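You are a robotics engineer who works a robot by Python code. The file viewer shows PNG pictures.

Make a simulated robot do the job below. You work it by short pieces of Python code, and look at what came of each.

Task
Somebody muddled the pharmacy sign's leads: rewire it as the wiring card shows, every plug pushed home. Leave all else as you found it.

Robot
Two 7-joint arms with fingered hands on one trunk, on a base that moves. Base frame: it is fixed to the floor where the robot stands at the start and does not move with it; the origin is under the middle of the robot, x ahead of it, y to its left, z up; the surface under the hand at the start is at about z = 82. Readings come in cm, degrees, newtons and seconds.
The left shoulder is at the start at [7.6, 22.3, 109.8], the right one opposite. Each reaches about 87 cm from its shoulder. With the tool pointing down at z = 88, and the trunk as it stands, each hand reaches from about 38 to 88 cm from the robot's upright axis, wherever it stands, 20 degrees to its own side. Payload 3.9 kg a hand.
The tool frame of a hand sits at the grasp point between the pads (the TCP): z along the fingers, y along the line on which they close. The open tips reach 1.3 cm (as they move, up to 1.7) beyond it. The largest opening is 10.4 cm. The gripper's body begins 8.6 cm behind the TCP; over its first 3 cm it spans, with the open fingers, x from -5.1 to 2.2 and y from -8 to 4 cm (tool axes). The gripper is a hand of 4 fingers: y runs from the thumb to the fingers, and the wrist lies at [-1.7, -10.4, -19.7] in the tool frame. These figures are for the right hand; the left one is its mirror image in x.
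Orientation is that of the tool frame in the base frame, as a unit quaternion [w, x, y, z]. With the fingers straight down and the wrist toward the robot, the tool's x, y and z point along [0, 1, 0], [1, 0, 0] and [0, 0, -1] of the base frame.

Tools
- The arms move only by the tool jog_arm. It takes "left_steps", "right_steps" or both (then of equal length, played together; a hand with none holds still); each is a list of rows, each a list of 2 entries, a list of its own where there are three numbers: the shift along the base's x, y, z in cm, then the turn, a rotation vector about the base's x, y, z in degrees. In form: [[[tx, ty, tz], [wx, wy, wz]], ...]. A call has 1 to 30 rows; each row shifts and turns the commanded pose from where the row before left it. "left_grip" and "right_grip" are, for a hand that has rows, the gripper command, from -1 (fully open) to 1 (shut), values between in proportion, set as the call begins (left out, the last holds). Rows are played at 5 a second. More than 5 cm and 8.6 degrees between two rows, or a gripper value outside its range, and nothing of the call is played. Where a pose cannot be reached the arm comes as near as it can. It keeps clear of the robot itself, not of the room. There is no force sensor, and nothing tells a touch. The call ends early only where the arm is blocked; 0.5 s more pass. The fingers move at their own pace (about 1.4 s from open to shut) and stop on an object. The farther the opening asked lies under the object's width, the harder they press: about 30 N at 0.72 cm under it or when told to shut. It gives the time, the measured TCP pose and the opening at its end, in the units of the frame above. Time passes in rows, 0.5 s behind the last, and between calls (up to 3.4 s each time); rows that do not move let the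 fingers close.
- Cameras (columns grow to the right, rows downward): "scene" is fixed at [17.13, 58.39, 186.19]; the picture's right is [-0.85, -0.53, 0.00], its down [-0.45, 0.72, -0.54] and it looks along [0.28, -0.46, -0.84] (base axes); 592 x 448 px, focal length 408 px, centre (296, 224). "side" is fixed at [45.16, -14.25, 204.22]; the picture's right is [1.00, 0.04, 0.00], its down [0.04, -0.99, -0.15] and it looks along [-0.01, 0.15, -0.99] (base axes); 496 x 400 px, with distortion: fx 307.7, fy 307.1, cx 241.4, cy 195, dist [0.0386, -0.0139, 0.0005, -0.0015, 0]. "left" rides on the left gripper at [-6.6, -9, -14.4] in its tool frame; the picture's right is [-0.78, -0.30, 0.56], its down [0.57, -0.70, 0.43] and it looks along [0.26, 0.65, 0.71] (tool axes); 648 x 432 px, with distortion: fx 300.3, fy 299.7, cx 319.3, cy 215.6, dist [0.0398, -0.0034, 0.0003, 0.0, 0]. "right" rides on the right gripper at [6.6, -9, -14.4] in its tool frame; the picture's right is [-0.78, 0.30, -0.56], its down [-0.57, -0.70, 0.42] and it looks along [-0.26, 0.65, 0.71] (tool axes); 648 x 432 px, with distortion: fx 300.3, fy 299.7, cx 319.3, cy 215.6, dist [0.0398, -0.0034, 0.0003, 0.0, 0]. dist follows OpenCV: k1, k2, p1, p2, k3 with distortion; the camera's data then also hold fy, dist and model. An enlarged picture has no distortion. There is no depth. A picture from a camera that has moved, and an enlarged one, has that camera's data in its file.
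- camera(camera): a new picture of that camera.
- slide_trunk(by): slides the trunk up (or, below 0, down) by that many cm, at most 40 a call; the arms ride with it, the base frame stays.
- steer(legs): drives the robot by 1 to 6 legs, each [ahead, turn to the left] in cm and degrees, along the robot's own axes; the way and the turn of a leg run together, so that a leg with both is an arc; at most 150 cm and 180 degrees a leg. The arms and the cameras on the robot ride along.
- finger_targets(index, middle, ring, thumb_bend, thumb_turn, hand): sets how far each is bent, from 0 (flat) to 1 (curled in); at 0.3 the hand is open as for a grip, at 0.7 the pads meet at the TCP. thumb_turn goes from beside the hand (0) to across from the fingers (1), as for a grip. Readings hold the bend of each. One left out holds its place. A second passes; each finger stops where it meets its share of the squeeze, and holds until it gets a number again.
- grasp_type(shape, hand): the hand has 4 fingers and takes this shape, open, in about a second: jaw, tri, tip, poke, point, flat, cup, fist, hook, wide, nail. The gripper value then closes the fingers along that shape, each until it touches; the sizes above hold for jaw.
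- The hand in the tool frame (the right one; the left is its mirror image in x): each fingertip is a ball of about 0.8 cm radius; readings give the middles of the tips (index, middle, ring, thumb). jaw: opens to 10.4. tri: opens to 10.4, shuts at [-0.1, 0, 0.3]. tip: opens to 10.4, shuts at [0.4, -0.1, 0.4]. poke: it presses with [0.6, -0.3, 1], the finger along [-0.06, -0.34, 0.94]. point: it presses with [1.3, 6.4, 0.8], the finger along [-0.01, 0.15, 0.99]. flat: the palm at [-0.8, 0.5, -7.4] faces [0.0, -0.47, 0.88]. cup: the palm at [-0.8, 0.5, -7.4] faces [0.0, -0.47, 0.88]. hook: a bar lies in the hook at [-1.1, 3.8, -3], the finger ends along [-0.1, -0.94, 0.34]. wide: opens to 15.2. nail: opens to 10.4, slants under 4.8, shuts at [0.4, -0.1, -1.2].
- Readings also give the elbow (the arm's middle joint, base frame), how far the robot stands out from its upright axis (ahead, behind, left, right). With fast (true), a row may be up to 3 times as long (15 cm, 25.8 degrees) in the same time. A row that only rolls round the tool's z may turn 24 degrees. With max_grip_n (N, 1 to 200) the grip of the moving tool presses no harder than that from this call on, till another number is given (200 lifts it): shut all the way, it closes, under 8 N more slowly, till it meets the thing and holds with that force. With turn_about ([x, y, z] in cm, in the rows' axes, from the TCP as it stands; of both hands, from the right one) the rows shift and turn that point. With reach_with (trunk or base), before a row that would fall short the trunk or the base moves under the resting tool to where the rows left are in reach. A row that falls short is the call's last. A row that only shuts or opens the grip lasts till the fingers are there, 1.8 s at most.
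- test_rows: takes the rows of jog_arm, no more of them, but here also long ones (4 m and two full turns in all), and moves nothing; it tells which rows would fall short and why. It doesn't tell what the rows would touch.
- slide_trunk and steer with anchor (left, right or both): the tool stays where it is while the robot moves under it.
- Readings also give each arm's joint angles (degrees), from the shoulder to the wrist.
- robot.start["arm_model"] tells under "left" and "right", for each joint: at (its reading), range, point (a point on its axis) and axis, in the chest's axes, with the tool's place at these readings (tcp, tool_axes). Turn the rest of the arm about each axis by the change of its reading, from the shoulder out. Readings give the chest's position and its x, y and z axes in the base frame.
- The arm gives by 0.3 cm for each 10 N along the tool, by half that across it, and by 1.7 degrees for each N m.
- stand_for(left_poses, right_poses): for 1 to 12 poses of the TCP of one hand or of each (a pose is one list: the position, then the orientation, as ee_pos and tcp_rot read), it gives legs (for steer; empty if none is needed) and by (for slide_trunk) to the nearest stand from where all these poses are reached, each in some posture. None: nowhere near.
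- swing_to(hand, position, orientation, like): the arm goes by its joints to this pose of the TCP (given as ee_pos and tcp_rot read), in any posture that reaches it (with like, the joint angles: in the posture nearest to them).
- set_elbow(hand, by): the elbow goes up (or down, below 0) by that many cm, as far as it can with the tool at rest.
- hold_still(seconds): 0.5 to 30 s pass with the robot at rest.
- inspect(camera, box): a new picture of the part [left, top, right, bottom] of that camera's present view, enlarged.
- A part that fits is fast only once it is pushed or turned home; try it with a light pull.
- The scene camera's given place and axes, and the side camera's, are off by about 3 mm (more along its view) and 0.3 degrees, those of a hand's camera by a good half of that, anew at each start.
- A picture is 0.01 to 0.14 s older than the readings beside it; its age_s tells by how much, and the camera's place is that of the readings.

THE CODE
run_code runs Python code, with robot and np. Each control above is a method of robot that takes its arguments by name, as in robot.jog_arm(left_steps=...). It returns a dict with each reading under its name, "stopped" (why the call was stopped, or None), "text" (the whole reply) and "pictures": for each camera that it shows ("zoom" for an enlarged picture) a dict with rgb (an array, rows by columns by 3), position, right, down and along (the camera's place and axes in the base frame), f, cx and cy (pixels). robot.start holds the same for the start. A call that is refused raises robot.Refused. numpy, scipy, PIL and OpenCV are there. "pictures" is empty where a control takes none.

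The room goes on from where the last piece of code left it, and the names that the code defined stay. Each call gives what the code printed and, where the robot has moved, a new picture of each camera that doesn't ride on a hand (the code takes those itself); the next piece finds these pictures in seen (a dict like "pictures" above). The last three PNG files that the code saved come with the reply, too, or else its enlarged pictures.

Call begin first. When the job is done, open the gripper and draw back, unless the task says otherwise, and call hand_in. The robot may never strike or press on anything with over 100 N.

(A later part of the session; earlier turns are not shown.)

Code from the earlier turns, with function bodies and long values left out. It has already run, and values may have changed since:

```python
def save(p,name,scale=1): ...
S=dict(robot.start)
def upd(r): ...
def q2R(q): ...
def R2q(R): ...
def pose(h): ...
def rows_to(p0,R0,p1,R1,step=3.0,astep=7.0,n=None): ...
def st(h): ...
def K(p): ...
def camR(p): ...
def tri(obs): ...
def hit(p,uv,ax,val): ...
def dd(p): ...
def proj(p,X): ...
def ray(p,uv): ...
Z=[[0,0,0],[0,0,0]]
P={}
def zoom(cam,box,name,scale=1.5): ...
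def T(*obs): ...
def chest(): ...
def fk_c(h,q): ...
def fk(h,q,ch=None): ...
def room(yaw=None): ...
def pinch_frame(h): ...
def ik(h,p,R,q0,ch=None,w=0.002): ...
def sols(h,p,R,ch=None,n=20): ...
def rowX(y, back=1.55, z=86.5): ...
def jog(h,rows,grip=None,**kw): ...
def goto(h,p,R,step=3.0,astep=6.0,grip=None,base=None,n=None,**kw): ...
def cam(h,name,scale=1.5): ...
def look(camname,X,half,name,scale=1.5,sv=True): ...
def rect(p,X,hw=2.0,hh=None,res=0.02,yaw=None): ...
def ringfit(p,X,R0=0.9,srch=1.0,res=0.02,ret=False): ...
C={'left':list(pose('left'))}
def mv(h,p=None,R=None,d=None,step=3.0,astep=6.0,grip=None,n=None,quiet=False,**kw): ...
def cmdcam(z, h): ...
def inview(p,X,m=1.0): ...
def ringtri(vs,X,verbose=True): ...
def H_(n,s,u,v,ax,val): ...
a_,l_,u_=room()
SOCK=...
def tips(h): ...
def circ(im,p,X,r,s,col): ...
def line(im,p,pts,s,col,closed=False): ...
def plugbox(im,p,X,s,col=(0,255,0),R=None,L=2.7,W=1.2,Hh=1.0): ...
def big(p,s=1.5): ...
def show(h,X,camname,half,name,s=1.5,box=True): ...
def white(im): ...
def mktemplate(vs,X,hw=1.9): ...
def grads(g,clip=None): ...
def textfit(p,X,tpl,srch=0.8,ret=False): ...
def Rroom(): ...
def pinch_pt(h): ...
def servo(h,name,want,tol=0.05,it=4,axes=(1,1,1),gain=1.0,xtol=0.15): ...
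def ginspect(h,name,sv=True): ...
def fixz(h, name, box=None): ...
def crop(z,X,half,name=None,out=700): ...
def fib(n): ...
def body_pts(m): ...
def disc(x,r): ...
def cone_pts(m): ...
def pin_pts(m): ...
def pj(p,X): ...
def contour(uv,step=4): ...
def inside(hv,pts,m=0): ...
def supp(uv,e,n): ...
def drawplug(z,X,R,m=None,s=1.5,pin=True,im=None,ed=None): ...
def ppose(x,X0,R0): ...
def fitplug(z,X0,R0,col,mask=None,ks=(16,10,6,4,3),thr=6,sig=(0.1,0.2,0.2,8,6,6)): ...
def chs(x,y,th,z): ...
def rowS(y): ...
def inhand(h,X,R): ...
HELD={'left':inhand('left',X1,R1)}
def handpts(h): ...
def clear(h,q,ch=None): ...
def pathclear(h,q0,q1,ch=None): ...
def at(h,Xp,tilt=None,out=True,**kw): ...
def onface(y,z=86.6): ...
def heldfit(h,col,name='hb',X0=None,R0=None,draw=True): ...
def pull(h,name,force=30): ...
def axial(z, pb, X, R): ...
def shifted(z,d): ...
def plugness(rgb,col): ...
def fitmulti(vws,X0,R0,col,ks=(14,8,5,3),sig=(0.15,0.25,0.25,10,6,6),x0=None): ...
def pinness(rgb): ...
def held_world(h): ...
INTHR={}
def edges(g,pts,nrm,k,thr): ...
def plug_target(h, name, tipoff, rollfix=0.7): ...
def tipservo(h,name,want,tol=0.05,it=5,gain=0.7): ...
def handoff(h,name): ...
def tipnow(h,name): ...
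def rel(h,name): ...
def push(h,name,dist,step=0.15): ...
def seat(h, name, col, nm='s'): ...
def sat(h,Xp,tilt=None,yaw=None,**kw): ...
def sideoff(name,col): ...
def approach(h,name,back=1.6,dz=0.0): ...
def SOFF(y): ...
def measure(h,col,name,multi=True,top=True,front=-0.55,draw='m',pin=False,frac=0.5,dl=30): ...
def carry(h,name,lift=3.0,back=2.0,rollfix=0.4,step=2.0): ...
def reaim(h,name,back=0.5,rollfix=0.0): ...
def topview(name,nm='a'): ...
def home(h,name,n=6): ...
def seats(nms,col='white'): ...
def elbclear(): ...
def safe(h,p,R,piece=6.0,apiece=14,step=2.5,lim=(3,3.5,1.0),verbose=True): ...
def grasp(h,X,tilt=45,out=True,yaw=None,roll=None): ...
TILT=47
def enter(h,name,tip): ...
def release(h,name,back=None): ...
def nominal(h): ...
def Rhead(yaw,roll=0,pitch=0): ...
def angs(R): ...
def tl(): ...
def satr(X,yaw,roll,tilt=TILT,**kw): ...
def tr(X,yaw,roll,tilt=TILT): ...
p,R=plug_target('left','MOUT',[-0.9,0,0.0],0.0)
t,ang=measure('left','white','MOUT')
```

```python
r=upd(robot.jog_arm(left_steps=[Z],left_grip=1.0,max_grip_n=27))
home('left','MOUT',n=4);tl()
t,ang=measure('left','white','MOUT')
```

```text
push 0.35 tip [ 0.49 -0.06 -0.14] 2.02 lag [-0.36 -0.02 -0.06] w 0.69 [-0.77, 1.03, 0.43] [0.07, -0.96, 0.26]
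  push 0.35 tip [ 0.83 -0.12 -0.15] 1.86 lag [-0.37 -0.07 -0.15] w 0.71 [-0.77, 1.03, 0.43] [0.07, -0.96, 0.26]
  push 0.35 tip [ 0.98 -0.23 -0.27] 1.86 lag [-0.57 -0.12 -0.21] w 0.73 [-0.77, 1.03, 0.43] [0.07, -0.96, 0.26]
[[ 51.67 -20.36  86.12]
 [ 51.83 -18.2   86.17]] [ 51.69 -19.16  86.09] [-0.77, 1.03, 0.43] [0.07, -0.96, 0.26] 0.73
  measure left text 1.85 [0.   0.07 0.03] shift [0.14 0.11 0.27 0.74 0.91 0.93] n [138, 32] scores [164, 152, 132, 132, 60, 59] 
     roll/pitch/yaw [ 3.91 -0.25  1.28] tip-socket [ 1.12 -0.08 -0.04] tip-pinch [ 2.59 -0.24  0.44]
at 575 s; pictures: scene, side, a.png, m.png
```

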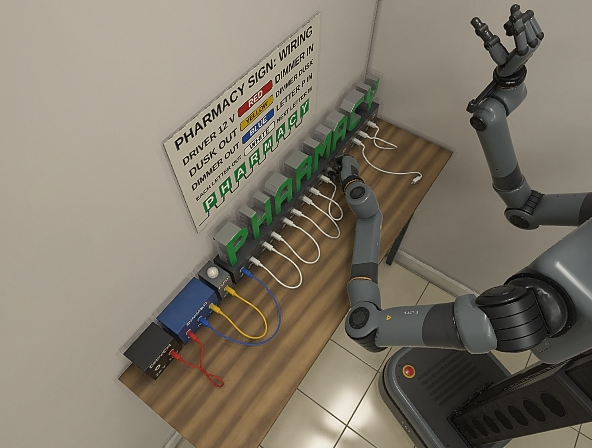

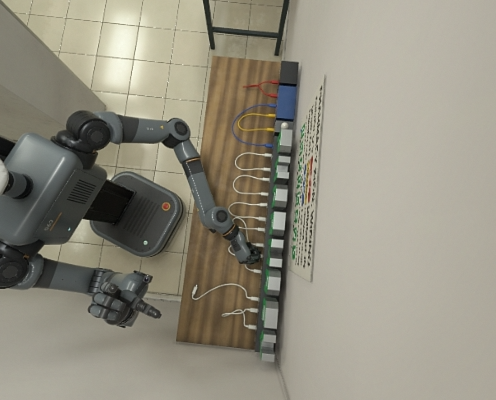

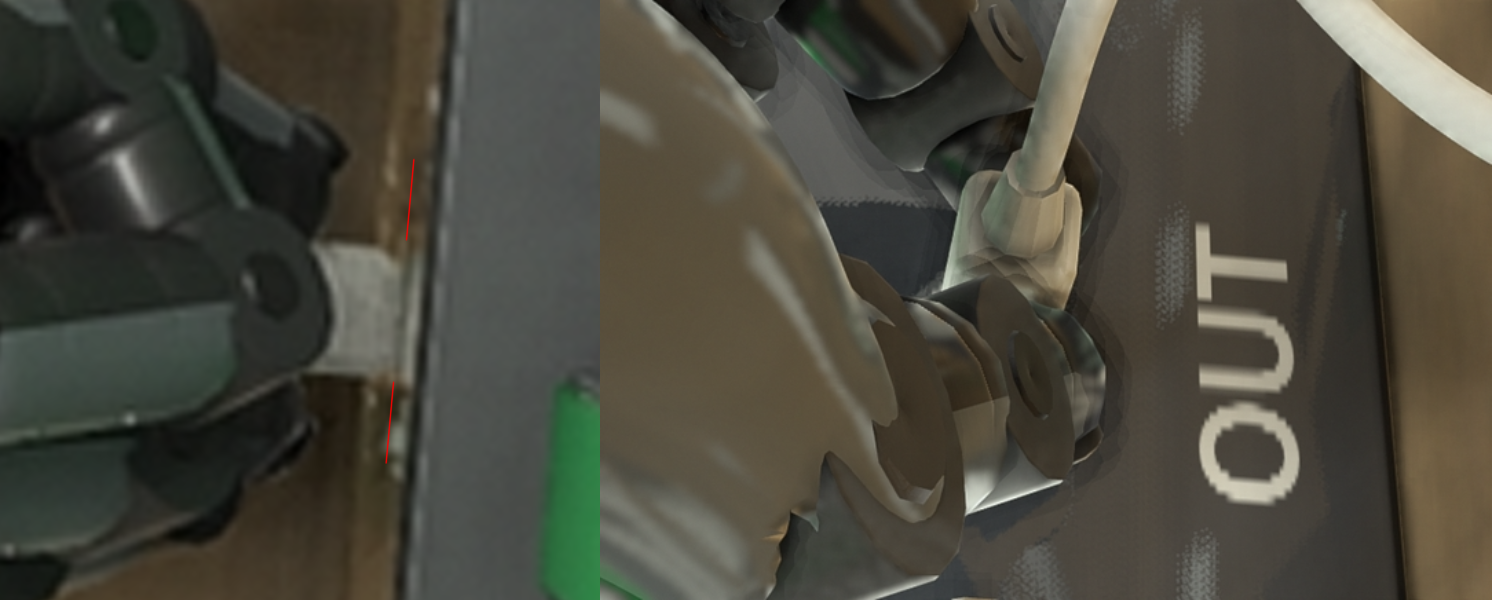

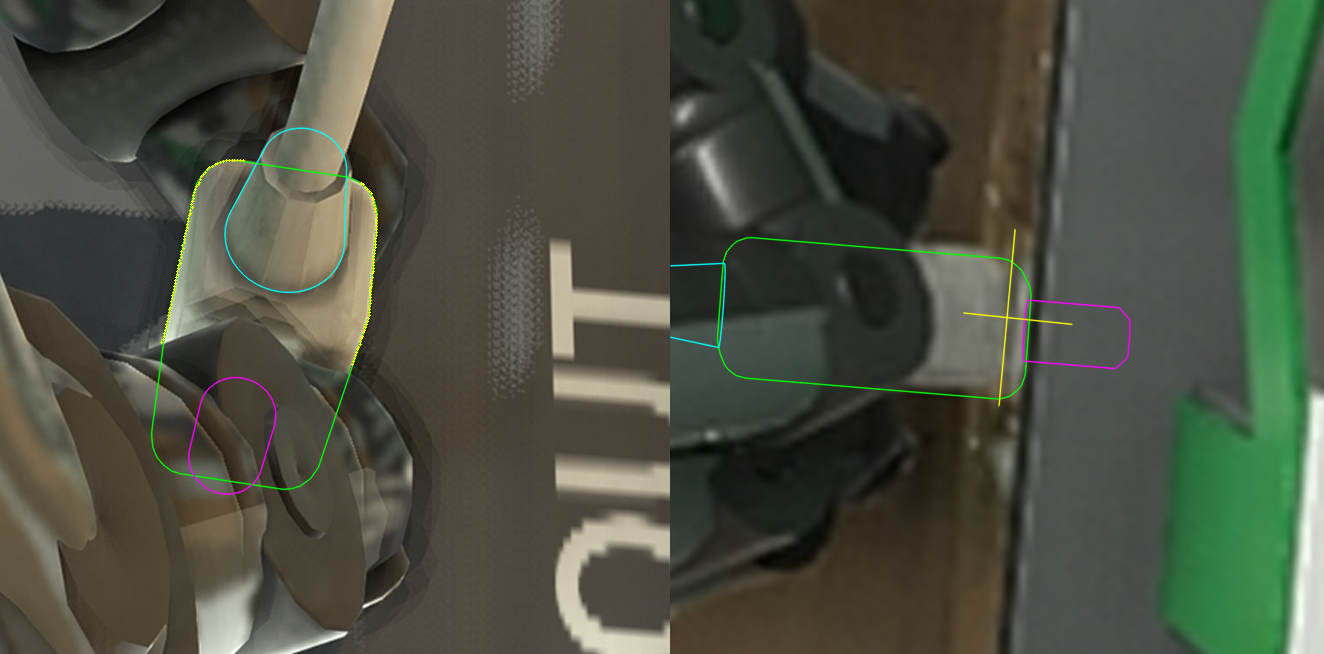

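```python
mv('left',d=u_*0.3+l_*0.08,step=0.15,quiet=True)
push('left','MOUT',0.35);tl()
release('left','MOUT')
sat('left',SOCK['MOUT']-a_*13+u_*7+l_*2,step=2)
save(seats(['MIN','MOUT','A2IN','CIN']),'s.png')
look('side',[40,-28,83],16,'top1');cam('left','l1',1.3)
```

```text
push 0.35 tip [1.02 0.01 0.14] 1.84 lag [-1.02 -0.17 -0.22] w 0.73 [-0.78, 0.91, 0.31] [0.08, -1.14, 0.28]
[[ 51.45 -20.19  86.44]
 [ 51.73 -17.99  86.4 ]] [ 51.59 -19.12  86.38] [-0.78, 0.91, 0.31] [0.08, -1.14, 0.28] 0.73
  open 2.38
 mv left at [ 51.24 -18.83  90.52] err [-0.07  0.04 -0.09] ang [ 0.08  0.05 -0.13] elb [21.16, 24.97, 98.76] j [ 33.  44. -49.  97.  -7. -32.  19.] w 2.36
 safe left [ 40.55 -16.68  94.09] elb [19.02, 30.26, 100.06] j [ 27.  54. -49. 123.  -4. -46.  20.] clear [18.25 32.39  9.94]
MIN axial 0.03 lateral 0.20 roll 0 yaw -1.4
MOUT axial 0.09 lateral -0.00 roll 2 yaw -0.2
A2IN axial 0.04 lateral 0.12 roll -4 yaw -0.2
CIN axial 0.02 lateral 0.08 roll -2 yaw 0.2
at 584 s; pictures: scene, side, s.png, top1.png, l1.png
```

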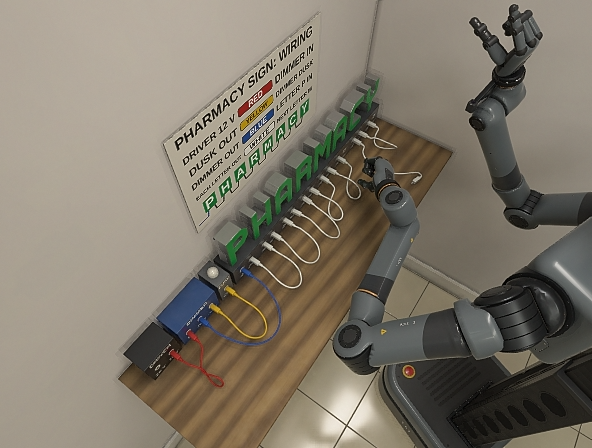

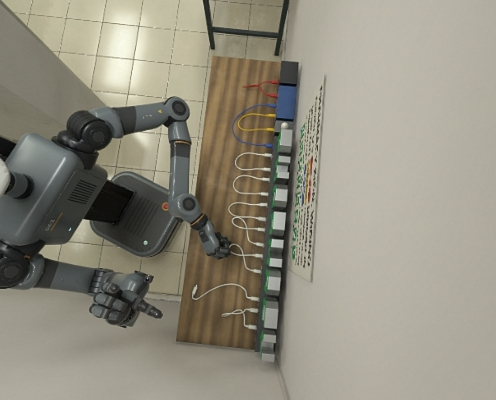

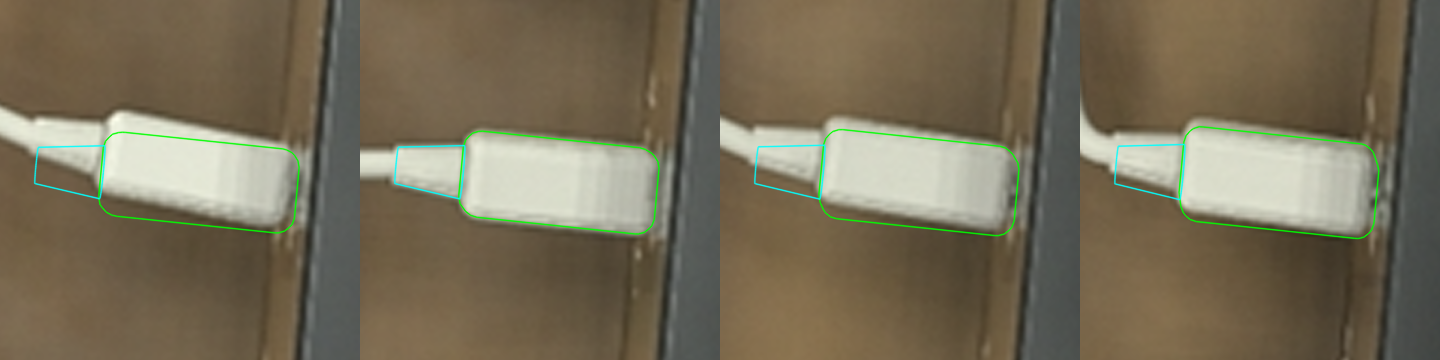

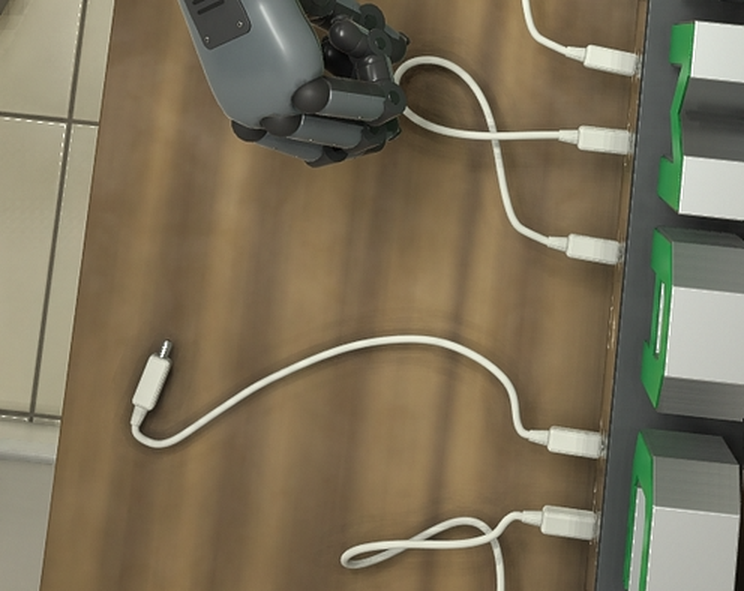

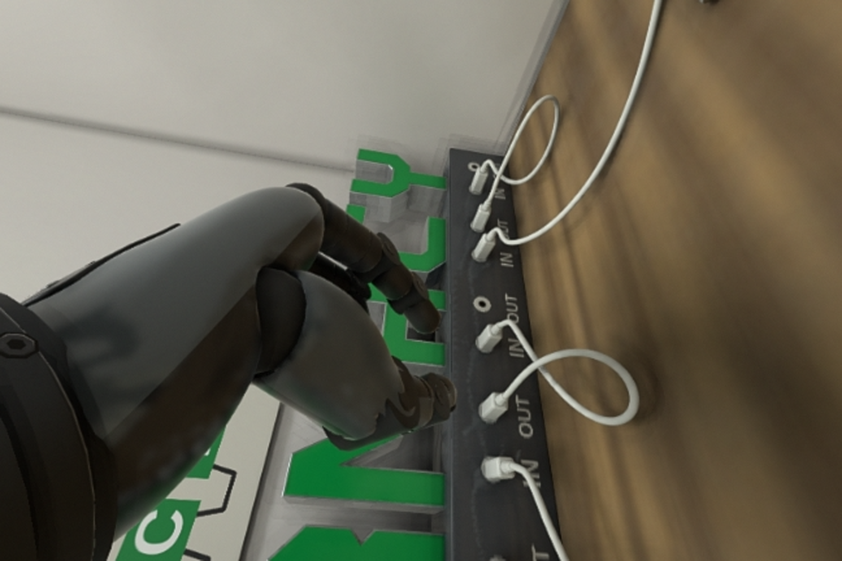

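```python
zs=shifted(look('side',[30,-32,82.7],1,'las',sv=False),SOFF(-32))
q=crop(zs,[30,-32.5,82.7],5,'laq',out=800);save(q,'laq.png')
gs=plugness(zs['rgb'],'white');INTHR.clear()
rs=[]
for ro in(-10,0,10):
  for X0 in([29.6,-30.9,82.8],[29.3,-30.7,82.8],[29.8,-30.5,82.8]):
    r=fitmulti([(zs,gs,lambda z,pb,X,R:(axial(z,pb,X,R)<-0.3),4,0.4)],np.array(X0),Rhead(68,ro),'white',ks=(25,14,8,5,3),sig=(0.6,0.6,0.001,10,0.01,10));rs.append(r)
XA,RA=max(rs,key=lambda r:r[4])[:2];print(XA,angs(RA),[round(r[4]) for r in rs])
save(drawplug(q,XA,RA,s=1),'laq.png')
```

```text
[ 29.02 -30.8   82.86] [ 0.71 -2.11 67.88] [60, 61, 32, 92, 96, 32, 92, 84, 32]
at 584 s; pictures: laq.png
```

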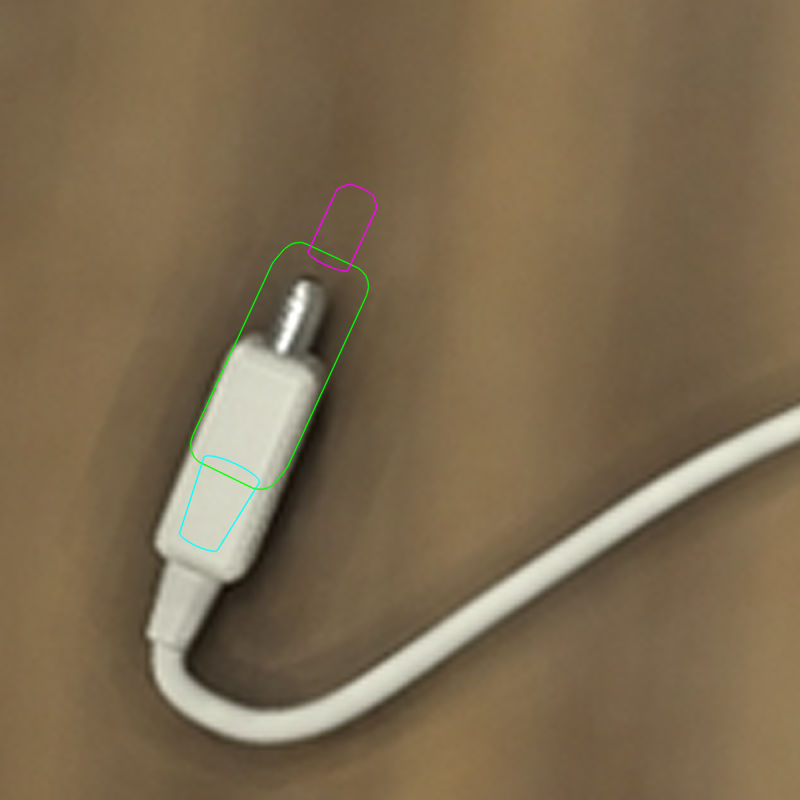

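```python
Xf=hit(P['laq'],(286,350),2,82.8);Xr=hit(P['laq'],(198,566),2,82.8);d=Xf-Xr;hd=np.degrees(np.arctan2(d[1],d[0]));print(Xf,Xr,np.linalg.norm(d),hd)
Xm=(Xf+Xr)/2
for tilt in(10,0,-10,-20):
    for dz in(0.3,4):
        p,R=grasp('left',Xm+u_*dz,tilt,True,hd,roll=0);q,e=ik('left',p,R,S['left_joint angles'],w=0.01)
        r=robot.test_rows(left_steps=rows_to(*C['left'],p,R,2.5,5,None))
        print(tilt,dz,q.round(),round(e,2),fk('left',q)[2][3].round(1),fk('left',q)[2][5].round(1),r['text'][:330].replace('\n',' | '))
```

```text
[ 28.55 -31.95  82.8 ] [ 27.62 -34.59  82.8 ] 2.802598011141909 70.76174593803299
10 0.3 [  44.  -10.  -53.   70.  -12. -103.   77.] 0.04 [11.6 -0.1 95.6] [ 16.5 -33.6 102.5] left hand would fall short: row 15, 16 (row 15: the arm would meet the other arm; short by 1.4 cm and 5.0 degrees; the last pose is in reach with the trunk moved by 5.0 cm; with reach_with the robot looks for a place from which the rows are in reach) | left fingertips at the last pose, as now bent (base frame): [[30.1, -33.9, 83.0
10 4 [  46.  -10.  -51.   73.  -11. -107.   74.] 0.04 [12.2 -0.7 96.5] [ 16.5 -33.6 106.2] left hand would fall short: row 11, 12, 13, 14, 15, 16 (row 11: the arm would meet the other arm; short by 0.5 cm and 2.0 degrees; the last pose is in reach with the trunk moved by 10.0 cm; with reach_with the robot looks for a place from which the rows are in reach) | left fingertips at the last pose, as now bent (base frame): [[
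0 0.3 [ 38.  -6. -50.  79. -12. -98.  79.] 0.03 [11.3  2.4 93.7] [ 17.6 -30.4 102.9] left hand would fall short: row 17 (row 17: the arm would meet the other arm; short by 0.7 cm and 2.0 degrees; another posture of the arm reaches the last pose; with reach_with the robot looks for a place from which the rows are in reach) | left fingertips at the last pose, as now bent (base frame): [[30.1, -33.8, 82.9], [28.0, -3
0 4 [  41.   -7.  -48.   82.  -11. -103.   76.] 0.03 [12.   1.6 94.6] [ 17.6 -30.4 106.6] left hand would fall short: row 14, 15, 16, 17 (row 14: the arm would meet the other arm; short by 0.6 cm and 2.0 degrees; the last pose is in reach with the trunk moved by 5.0 cm; with reach_with the robot looks for a place from which the rows are in reach) | left fingertips at the last pose, as now bent (base frame): [[30.1, -33
-10 0.3 [ 33.  -4. -48.  86. -10. -92.  80.] 0.03 [10.7  4.8 92. ] [ 18.8 -27.2 102.8] every row is in reach | left fingertips at the last pose, as now bent (base frame): [[30.1, -33.9, 82.9], [28.3, -31.0, 87.6], [28.1, -29.0, 88.0], [26.5, -32.9, 83.0]]
-10 4 [ 36.  -4. -46.  89.  -9. -97.  79.] 0.03 [11.4  3.9 92.8] [ 18.8 -27.2 106.5] every row is in reach | left fingertips at the last pose, as now bent (base frame): [[30.1, -33.9, 86.7], [28.3, -31.0, 91.3], [28.1, -29.0, 91.8], [26.5, -32.9, 86.8]]
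-20 0.3 [ 27.  -1. -46.  92.  -9. -85.  82.] 0.03 [ 9.7  7.1 90.5] [ 19.9 -24.  102. ] every row is in reach | left fingertips at the last pose, as now bent (base frame): [[30.0, -33.9, 82.9], [28.4, -30.3, 87.2], [28.3, -28.2, 87.3], [26.4, -32.8, 83.0]]
-20 4 [ 30.  -2. -44.  95.  -7. -91.  81.] 0.03 [10.5  6.2 91.3] [ 19.9 -24.  105.7] every row is in reach | left fingertips at the last pose, as now bent (base frame): [[30.0, -33.9, 86.5], [28.4, -30.3, 90.8], [28.3, -28.2, 90.9], [26.4, -32.8, 86.7]]
at 584 s; pictures: scene, side
```

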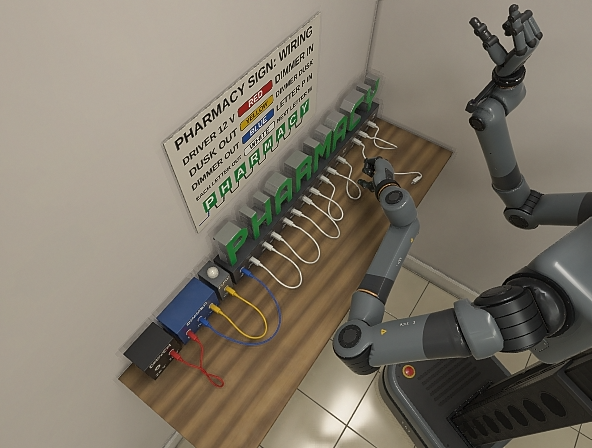

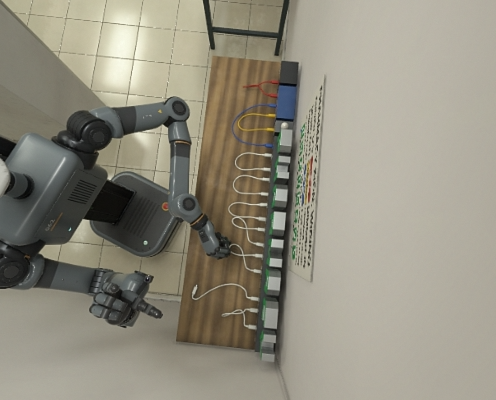

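```python
satr([33,-25,92],35,0,tilt=15)
satr(Xm+u_*6,hd,0,tilt=-15)
satr(Xm+u_*2.8,hd,0,tilt=-15,step=1.0);tl()
RA=Rhead(hd);XA=Xf
z=look('left',Xm+u_*1.0,4,'la',sv=False)
g=plugness(z['rgb'],'white');INTHR.clear()
rs=[fitmulti([(z,g,lambda z,pb,X,R:axial(z,pb,X,R)<50,5,1.0)],XA+np.array(d0),RA,'white',ks=(20,14,8,5,3),sig=(0.3,0.3,0.05,3,1,4)) for d0 in([0,0,0],[0.15,0,0],[-0.15,0,0],[0,0.15,0],[0,-0.15,0])]
for r in rs: print(r[0],angs(r[1]),round(r[4]))
XA2,RA2=max(rs,key=lambda r:r[4])[:2]
im=drawplug(z,XA2,RA2)
for t in tips('left')[[0,3]]: circ(im,z,t,0.8,1.5,(255,255,0))
save(im,'m.png');cam('left','l1',1.3)
```

```text
safe left [ 33.33 -24.73  92.42] elb [19.49, 12.01, 95.91] j [ 41.  18. -49. 108.   6. -96.  42.] clear [20.89 22.    8.42]
 safe left [ 28.35 -32.83  88.89] elb [25.39, 8.84, 106.06] j [ 65.  26. -74. 102.  32. -88. 115.] clear [26.02 15.33  5.85]
 safe left [ 28.31 -32.77  85.73] elb [24.66, 9.03, 104.55] j [ 63.  25. -76. 100.  29. -85. 116.] clear [26.03 15.42  2.62]
[[ 29.98 -33.77  85.44]
 [ 26.39 -32.76  85.54]] [ 28.17 -33.22  85.53] [-0.8, 1.75, 0.41] [-0.05, -1.9, 0.32] 2.36
[ 28.64 -31.97  82.79] [-0.14  0.13 70.65] 81
[ 28.67 -31.92  82.76] [-0.45  1.19 70.29] 80
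[ 28.63 -32.02  82.79] [-0.13  0.39 70.47] 78
[ 28.69 -31.82  82.78] [-0.23  0.47 70.5 ] 96
[ 28.62 -32.03  82.79] [-0.18  0.35 70.59] 81
at 594 s; pictures: scene, side, m.png, l1.png
```

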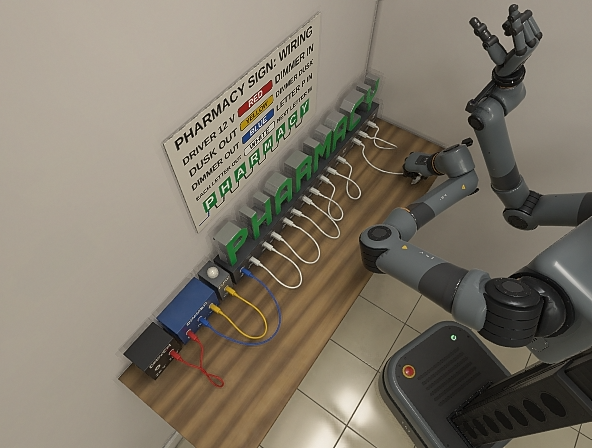

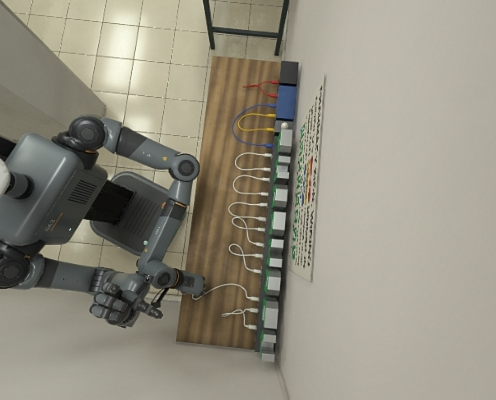

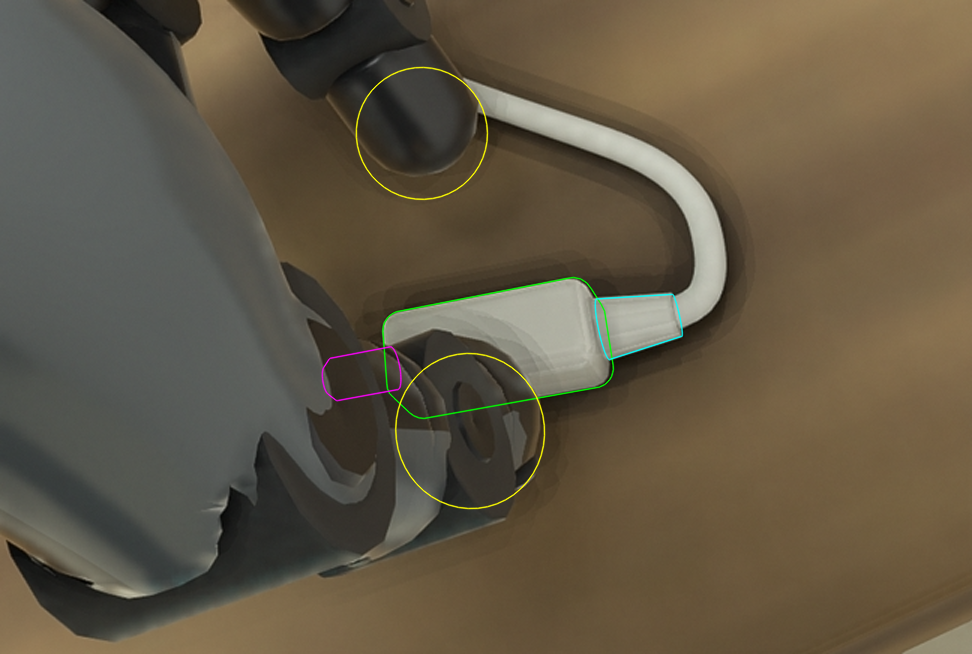

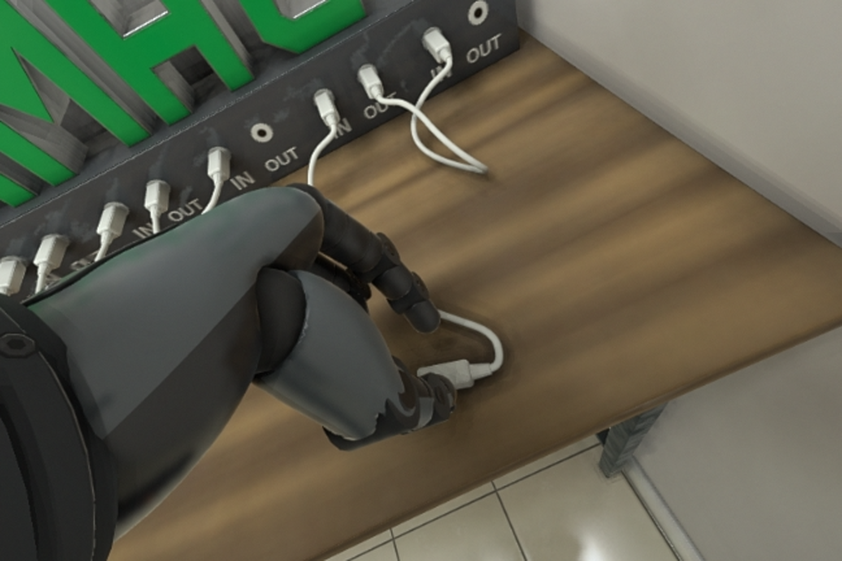

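```python
aH,lH,_=room(70.5)
Xp=XA2-aH*1.45;Xp[2]=83.5
off=pinch_pt('left')-(C['left'][0]+C['left'][1]@pinch_frame('left')[0]);print('off',off)
p,R=grasp('left',Xp-off,-15,True,70.5,roll=0);mv('left',p,R,step=0.5,quiet=True);tl()
Xp[2]=83.08
mv('left',d=Xp-pinch_pt('left'),step=0.15,quiet=True);tl()
r=upd(robot.jog_arm(left_steps=[Z],left_grip=1.0,max_grip_n=12));r=upd(robot.jog_arm(left_steps=[Z]));tl()
z=look('left',Xp,3,'lb',sv=False)
im=drawplug(z,XA2,RA2)
for t in tips('left')[[0,3]]: circ(im,z,t,0.8,1.5,(255,255,0))
save(im,'m.png')
```

```text
off [ 0.08  0.05 -0.07]
[[ 30.17 -33.89  83.37]
 [ 26.58 -32.88  83.48]] [ 28.36 -33.34  83.46] [-0.8, 1.75, 0.41] [-0.05, -1.9, 0.32] 2.36
[[ 29.9  -33.52  83.08]
 [ 26.31 -32.51  83.18]] [ 28.09 -32.97  83.17] [-0.8, 1.75, 0.41] [-0.05, -1.9, 0.32] 2.36
[[ 29.17 -33.46  83.09]
 [ 27.09 -32.38  83.16]] [ 28.09 -32.99  83.15] [-0.77, 1.02, 0.41] [0.14, -1.14, 0.23] 0.92
at 598 s; pictures: scene, side, m.png
```

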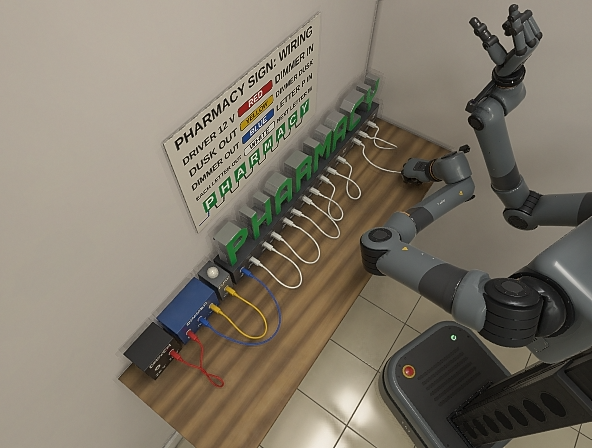

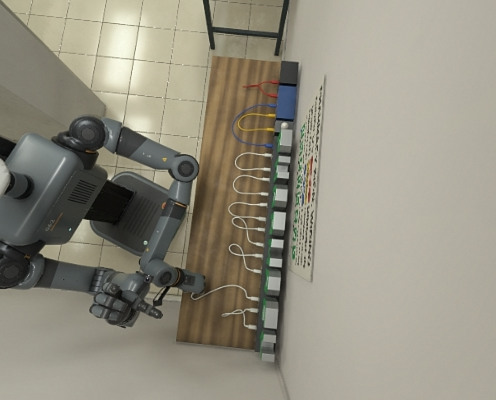

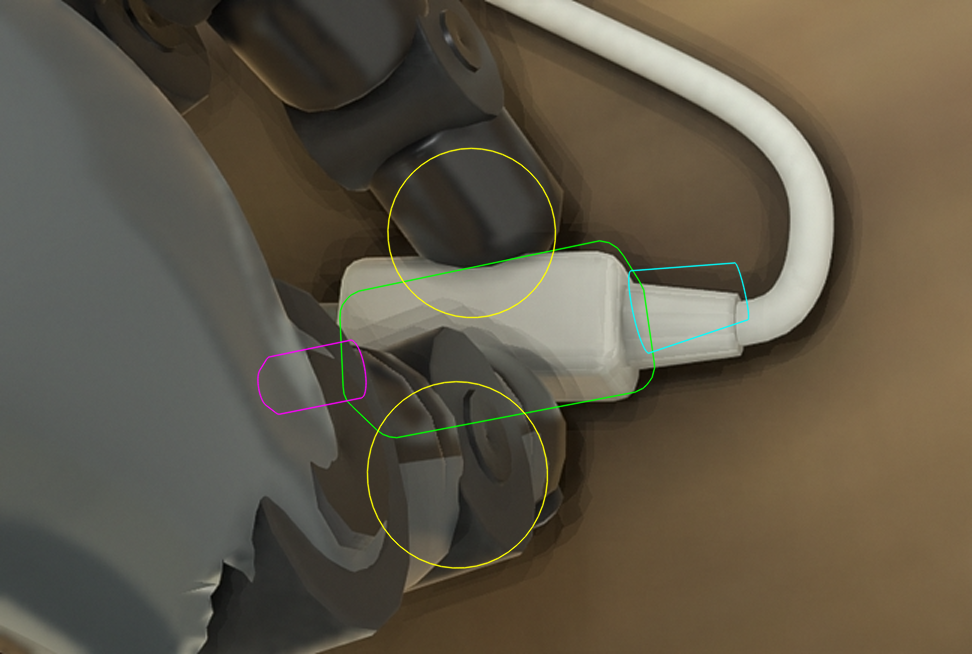

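```python
mv('left',d=[0,0,1.0],step=0.3,quiet=True);tl()
satr([30.5,-29.5,84.2],55,0,tilt=-15,step=0.8,lim=(3,3,0));tl()
satr([32.5,-27.0,84.2],35,0,tilt=-15,step=0.8,lim=(3,3,0));tl()
satr([34.0,-26.0,84.2],20,0,tilt=-15,step=0.8,lim=(3,3,0));tl()
look('side',[38,-28,83],14,'top1');cam('left','l1',1.3)
```

```text
[[ 28.85 -33.45  83.95]
 [ 26.85 -32.47  84.06]] [ 27.85 -32.99  84.01] [-0.76, 0.94, 0.42] [0.04, -1.13, 0.21] 0.95
 safe left [ 30.93 -29.15  84.31] elb [26.23, 15.33, 105.54] j [ 60.  37. -77. 106.  31. -70. 100.] clear [21.79 21.2   1.23]
[[ 31.51 -30.26  84.05]
 [ 29.85 -28.78  84.16]] [ 30.67 -29.54  84.11] [-0.76, 0.94, 0.42] [0.04, -1.13, 0.21] 0.95
 safe left [ 32.95 -26.7   84.28] elb [26.99, 18.95, 108.42] j [ 62.  46. -77. 106.  43. -52.  76.] clear [18.12 22.51  1.18]
[[ 33.13 -27.94  84.02]
 [ 32.06 -25.98  84.13]] [ 32.57 -26.98  84.08] [-0.76, 0.94, 0.42] [0.04, -1.13, 0.21] 0.95
 safe left [ 34.58 -25.79  84.15] elb [27.42, 19.38, 110.45] j [ 66.  49. -80. 102.  60. -42.  53.] clear [15.87 23.01  1.14]
[[ 34.43 -27.03  83.88]
 [ 33.91 -24.87  84.  ]] [ 34.14 -25.96  83.95] [-0.76, 0.94, 0.42] [0.04, -1.13, 0.21] 0.95
at 605 s; pictures: scene, side, top1.png, l1.png
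```

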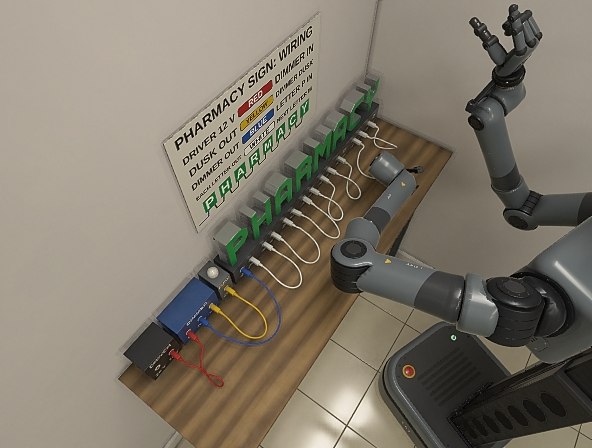

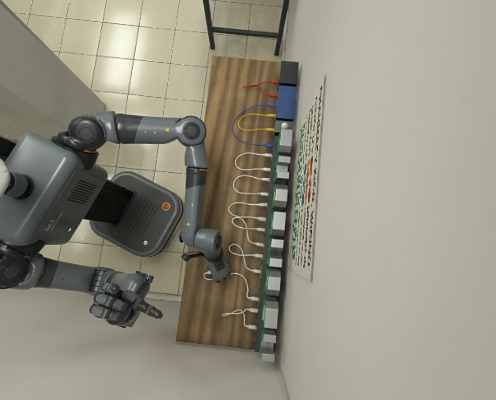

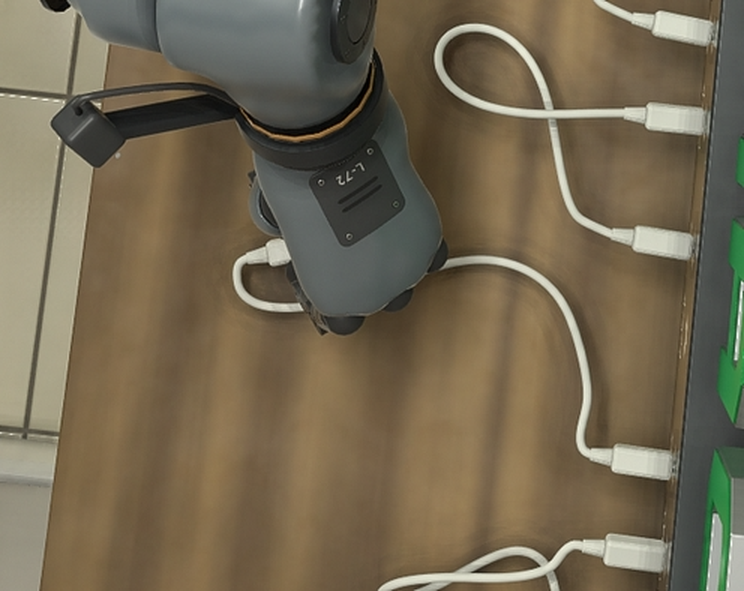

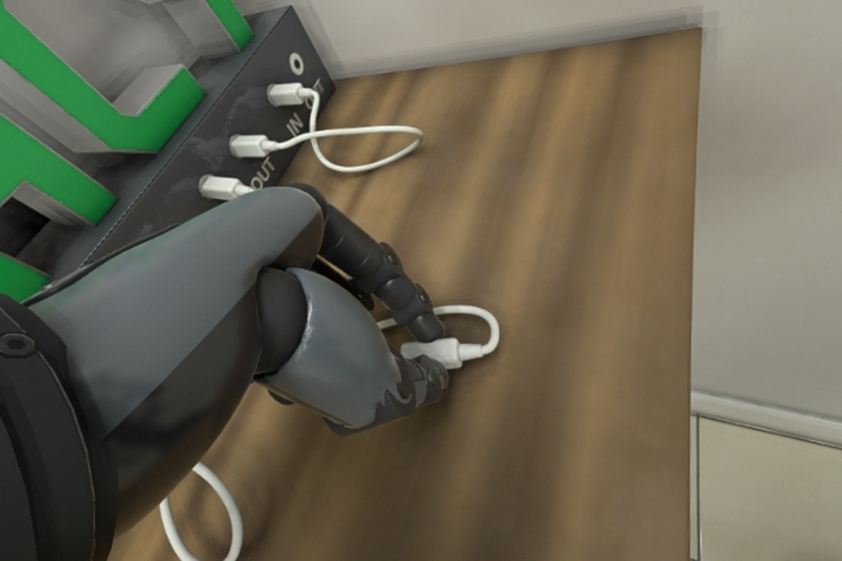

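```python
satr([34.0,-23.8,84.0],40,0,tilt=-15,step=0.6,lim=(3,3,0));tl()
look('side',[38,-28,83],14,'top1');look('left',pinch_pt('left'),7,'l1',1.3)
```

```text
safe left [ 34.38 -23.41  84.02] elb [26.6, 21.61, 108.6] j [ 59.  51. -77. 110.  40. -53.  81.] clear [17.09 26.12  0.99]
[[ 34.66 -24.63  83.75]
 [ 33.43 -22.77  83.87]] [ 34.03 -23.72  83.82] [-0.76, 0.94, 0.42] [0.04, -1.13, 0.21] 0.95
at 606 s; pictures: scene, side, top1.png, l1.png
```

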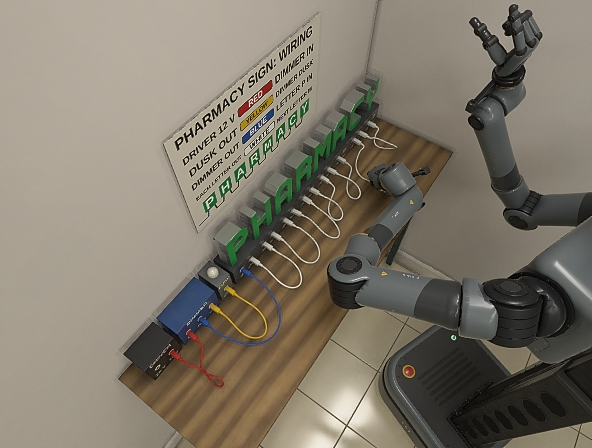

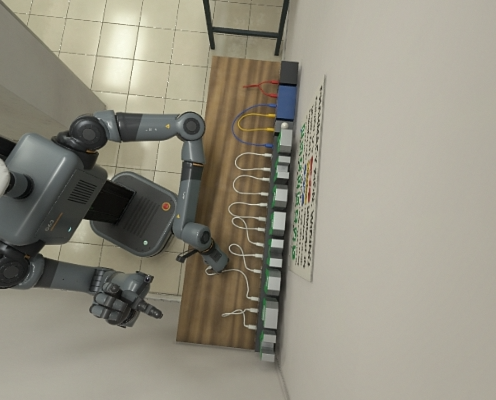

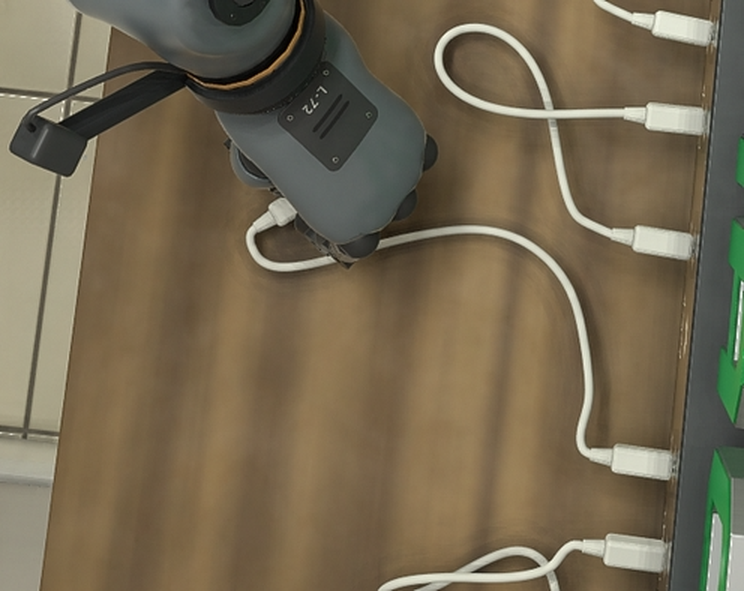

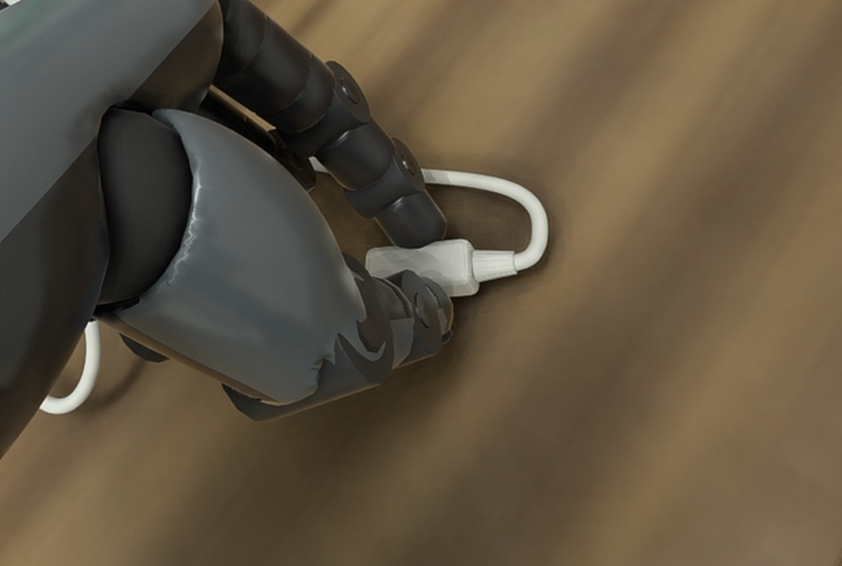

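```python
mv('left',d=[0,0,83.15-pinch_pt('left')[2]],step=0.2,quiet=True);tl()
r=upd(robot.jog_arm(left_steps=[Z],left_grip=0.58));r=upd(robot.jog_arm(left_steps=[Z,Z]));tl()
mv('left',d=[0,0,3.5],step=0.6,quiet=True);HELD['left']=None
Xc=np.array([34.0,-23.7,82.8])
satr(Xc+u_*5,30,0,tilt=20,step=1.5)
satr(Xc+u_*2.9,30,0,tilt=TILT,step=1.2);tl()
z=look('left',Xc+u_*1.0,4,'la',sv=False)
zs=shifted(look('side',Xc,1,'las',sv=False),SOFF(-24));q=crop(zs,Xc,4,'laq',out=654)
im=big(z,1.5)
for t in tips('left')[[0,3]]: circ(im,z,t,0.8,1.5,(255,255,0))
save(np.hstack([im,q['rgb']]),'m.png')
```

```text
[[ 34.75 -24.59  82.98]
 [ 33.52 -22.73  83.11]] [ 34.12 -23.68  83.05] [-0.76, 0.94, 0.42] [0.04, -1.13, 0.21] 0.95
[[ 35.41 -25.16  82.93]
 [ 32.84 -22.38  83.11]] [ 34.12 -23.68  83.06] [-0.85, 1.81, 0.45] [-0.05, -1.89, 0.29] 2.35
 safe left [ 34.42 -23.68  88.11] elb [27.84, 15.99, 111.91] j [ 72.  43. -88. 113.  26. -77.  73.] clear [20.41 22.77  4.49]
 safe left [ 34.17 -23.88  85.91] elb [27.06, 8.61, 110.51] j [  76.   29. -102.  104.   13.  -94.   73.] clear [22.77 19.89  2.4 ]
[[ 35.23 -25.55  85.37]
 [ 33.14 -22.39  85.29]] [ 34.14 -23.91  85.4 ] [-0.85, 1.81, 0.45] [-0.05, -1.89, 0.29] 2.35
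at 616 s; pictures: scene, side, m.png
```

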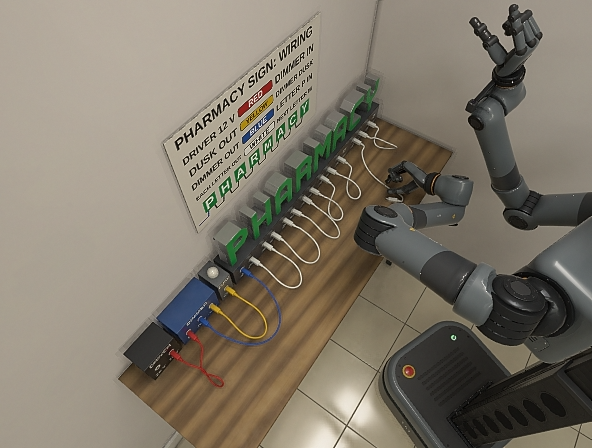

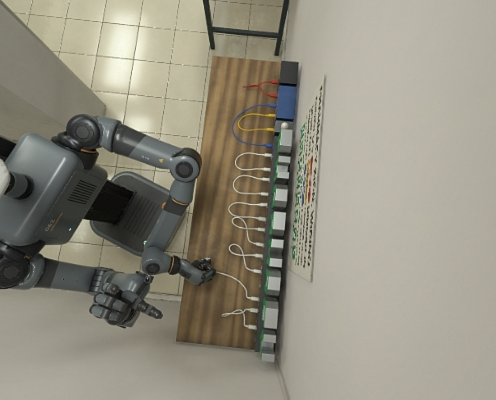

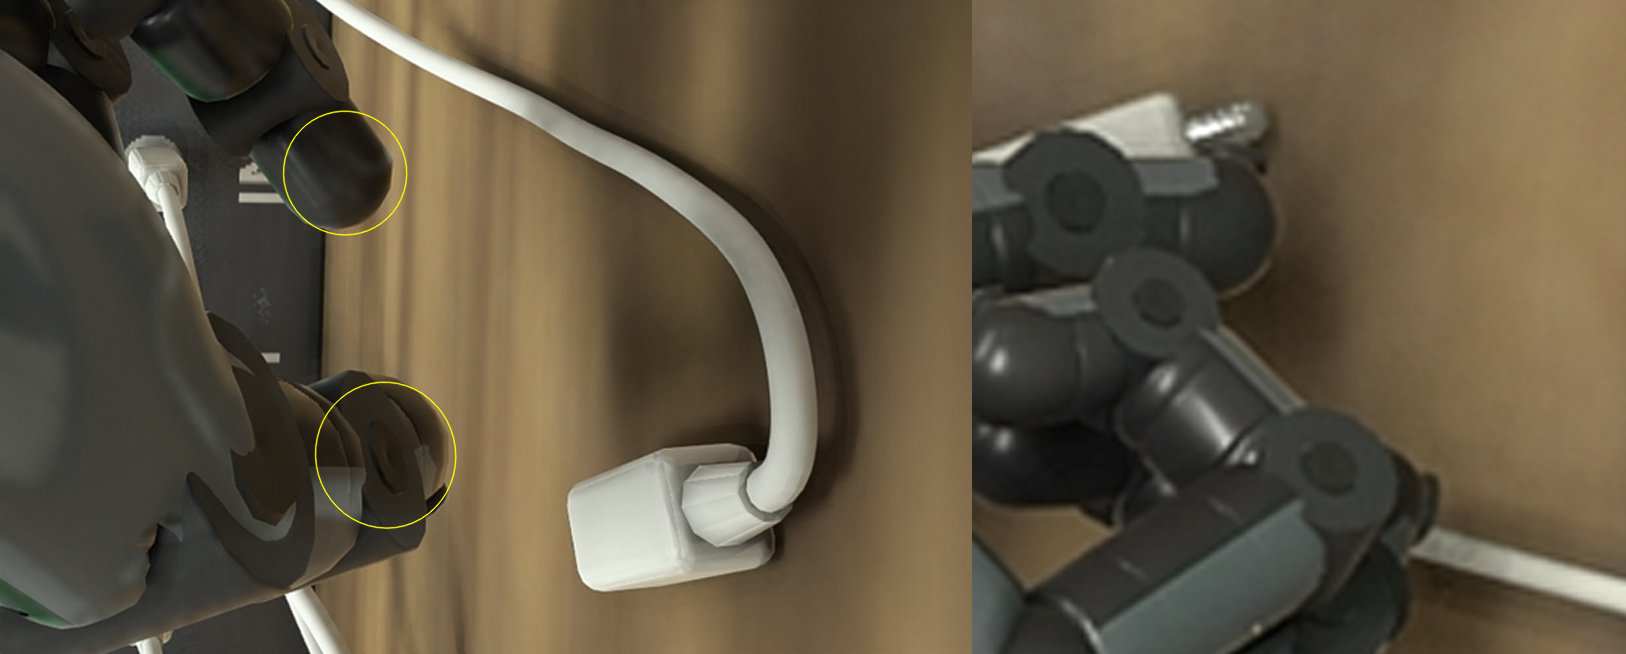

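```python
mv('left',d=[0,-1.5,2.5],step=1,quiet=True)
upd(robot.set_elbow(hand='left',by=-12));st('left');C['left']=list(pose('left'))
Xc=np.array([31.5,-21.8,82.8])
z=look('left',Xc,3,'la',sv=False)
zs=shifted(look('side',Xc,1,'las',sv=False),SOFF(-22));q=crop(zs,Xc,4,'laq',out=654)
save(np.hstack([big(z,1.5),q['rgb']]),'m.png')
look('side',[38,-28,83],14,'top1')
```

```text
left [34.35, -25.1, 88.51] [-0.045, 0.847, 0.354, 0.394] w 2.35 j [52.2, 22.2, -75.9, 98.3, -9.2, -96.2, 46.8] elb [22.62, 10.73, 99.54] t 618.0
at 618 s; pictures: scene, side, m.png, top1.png
```

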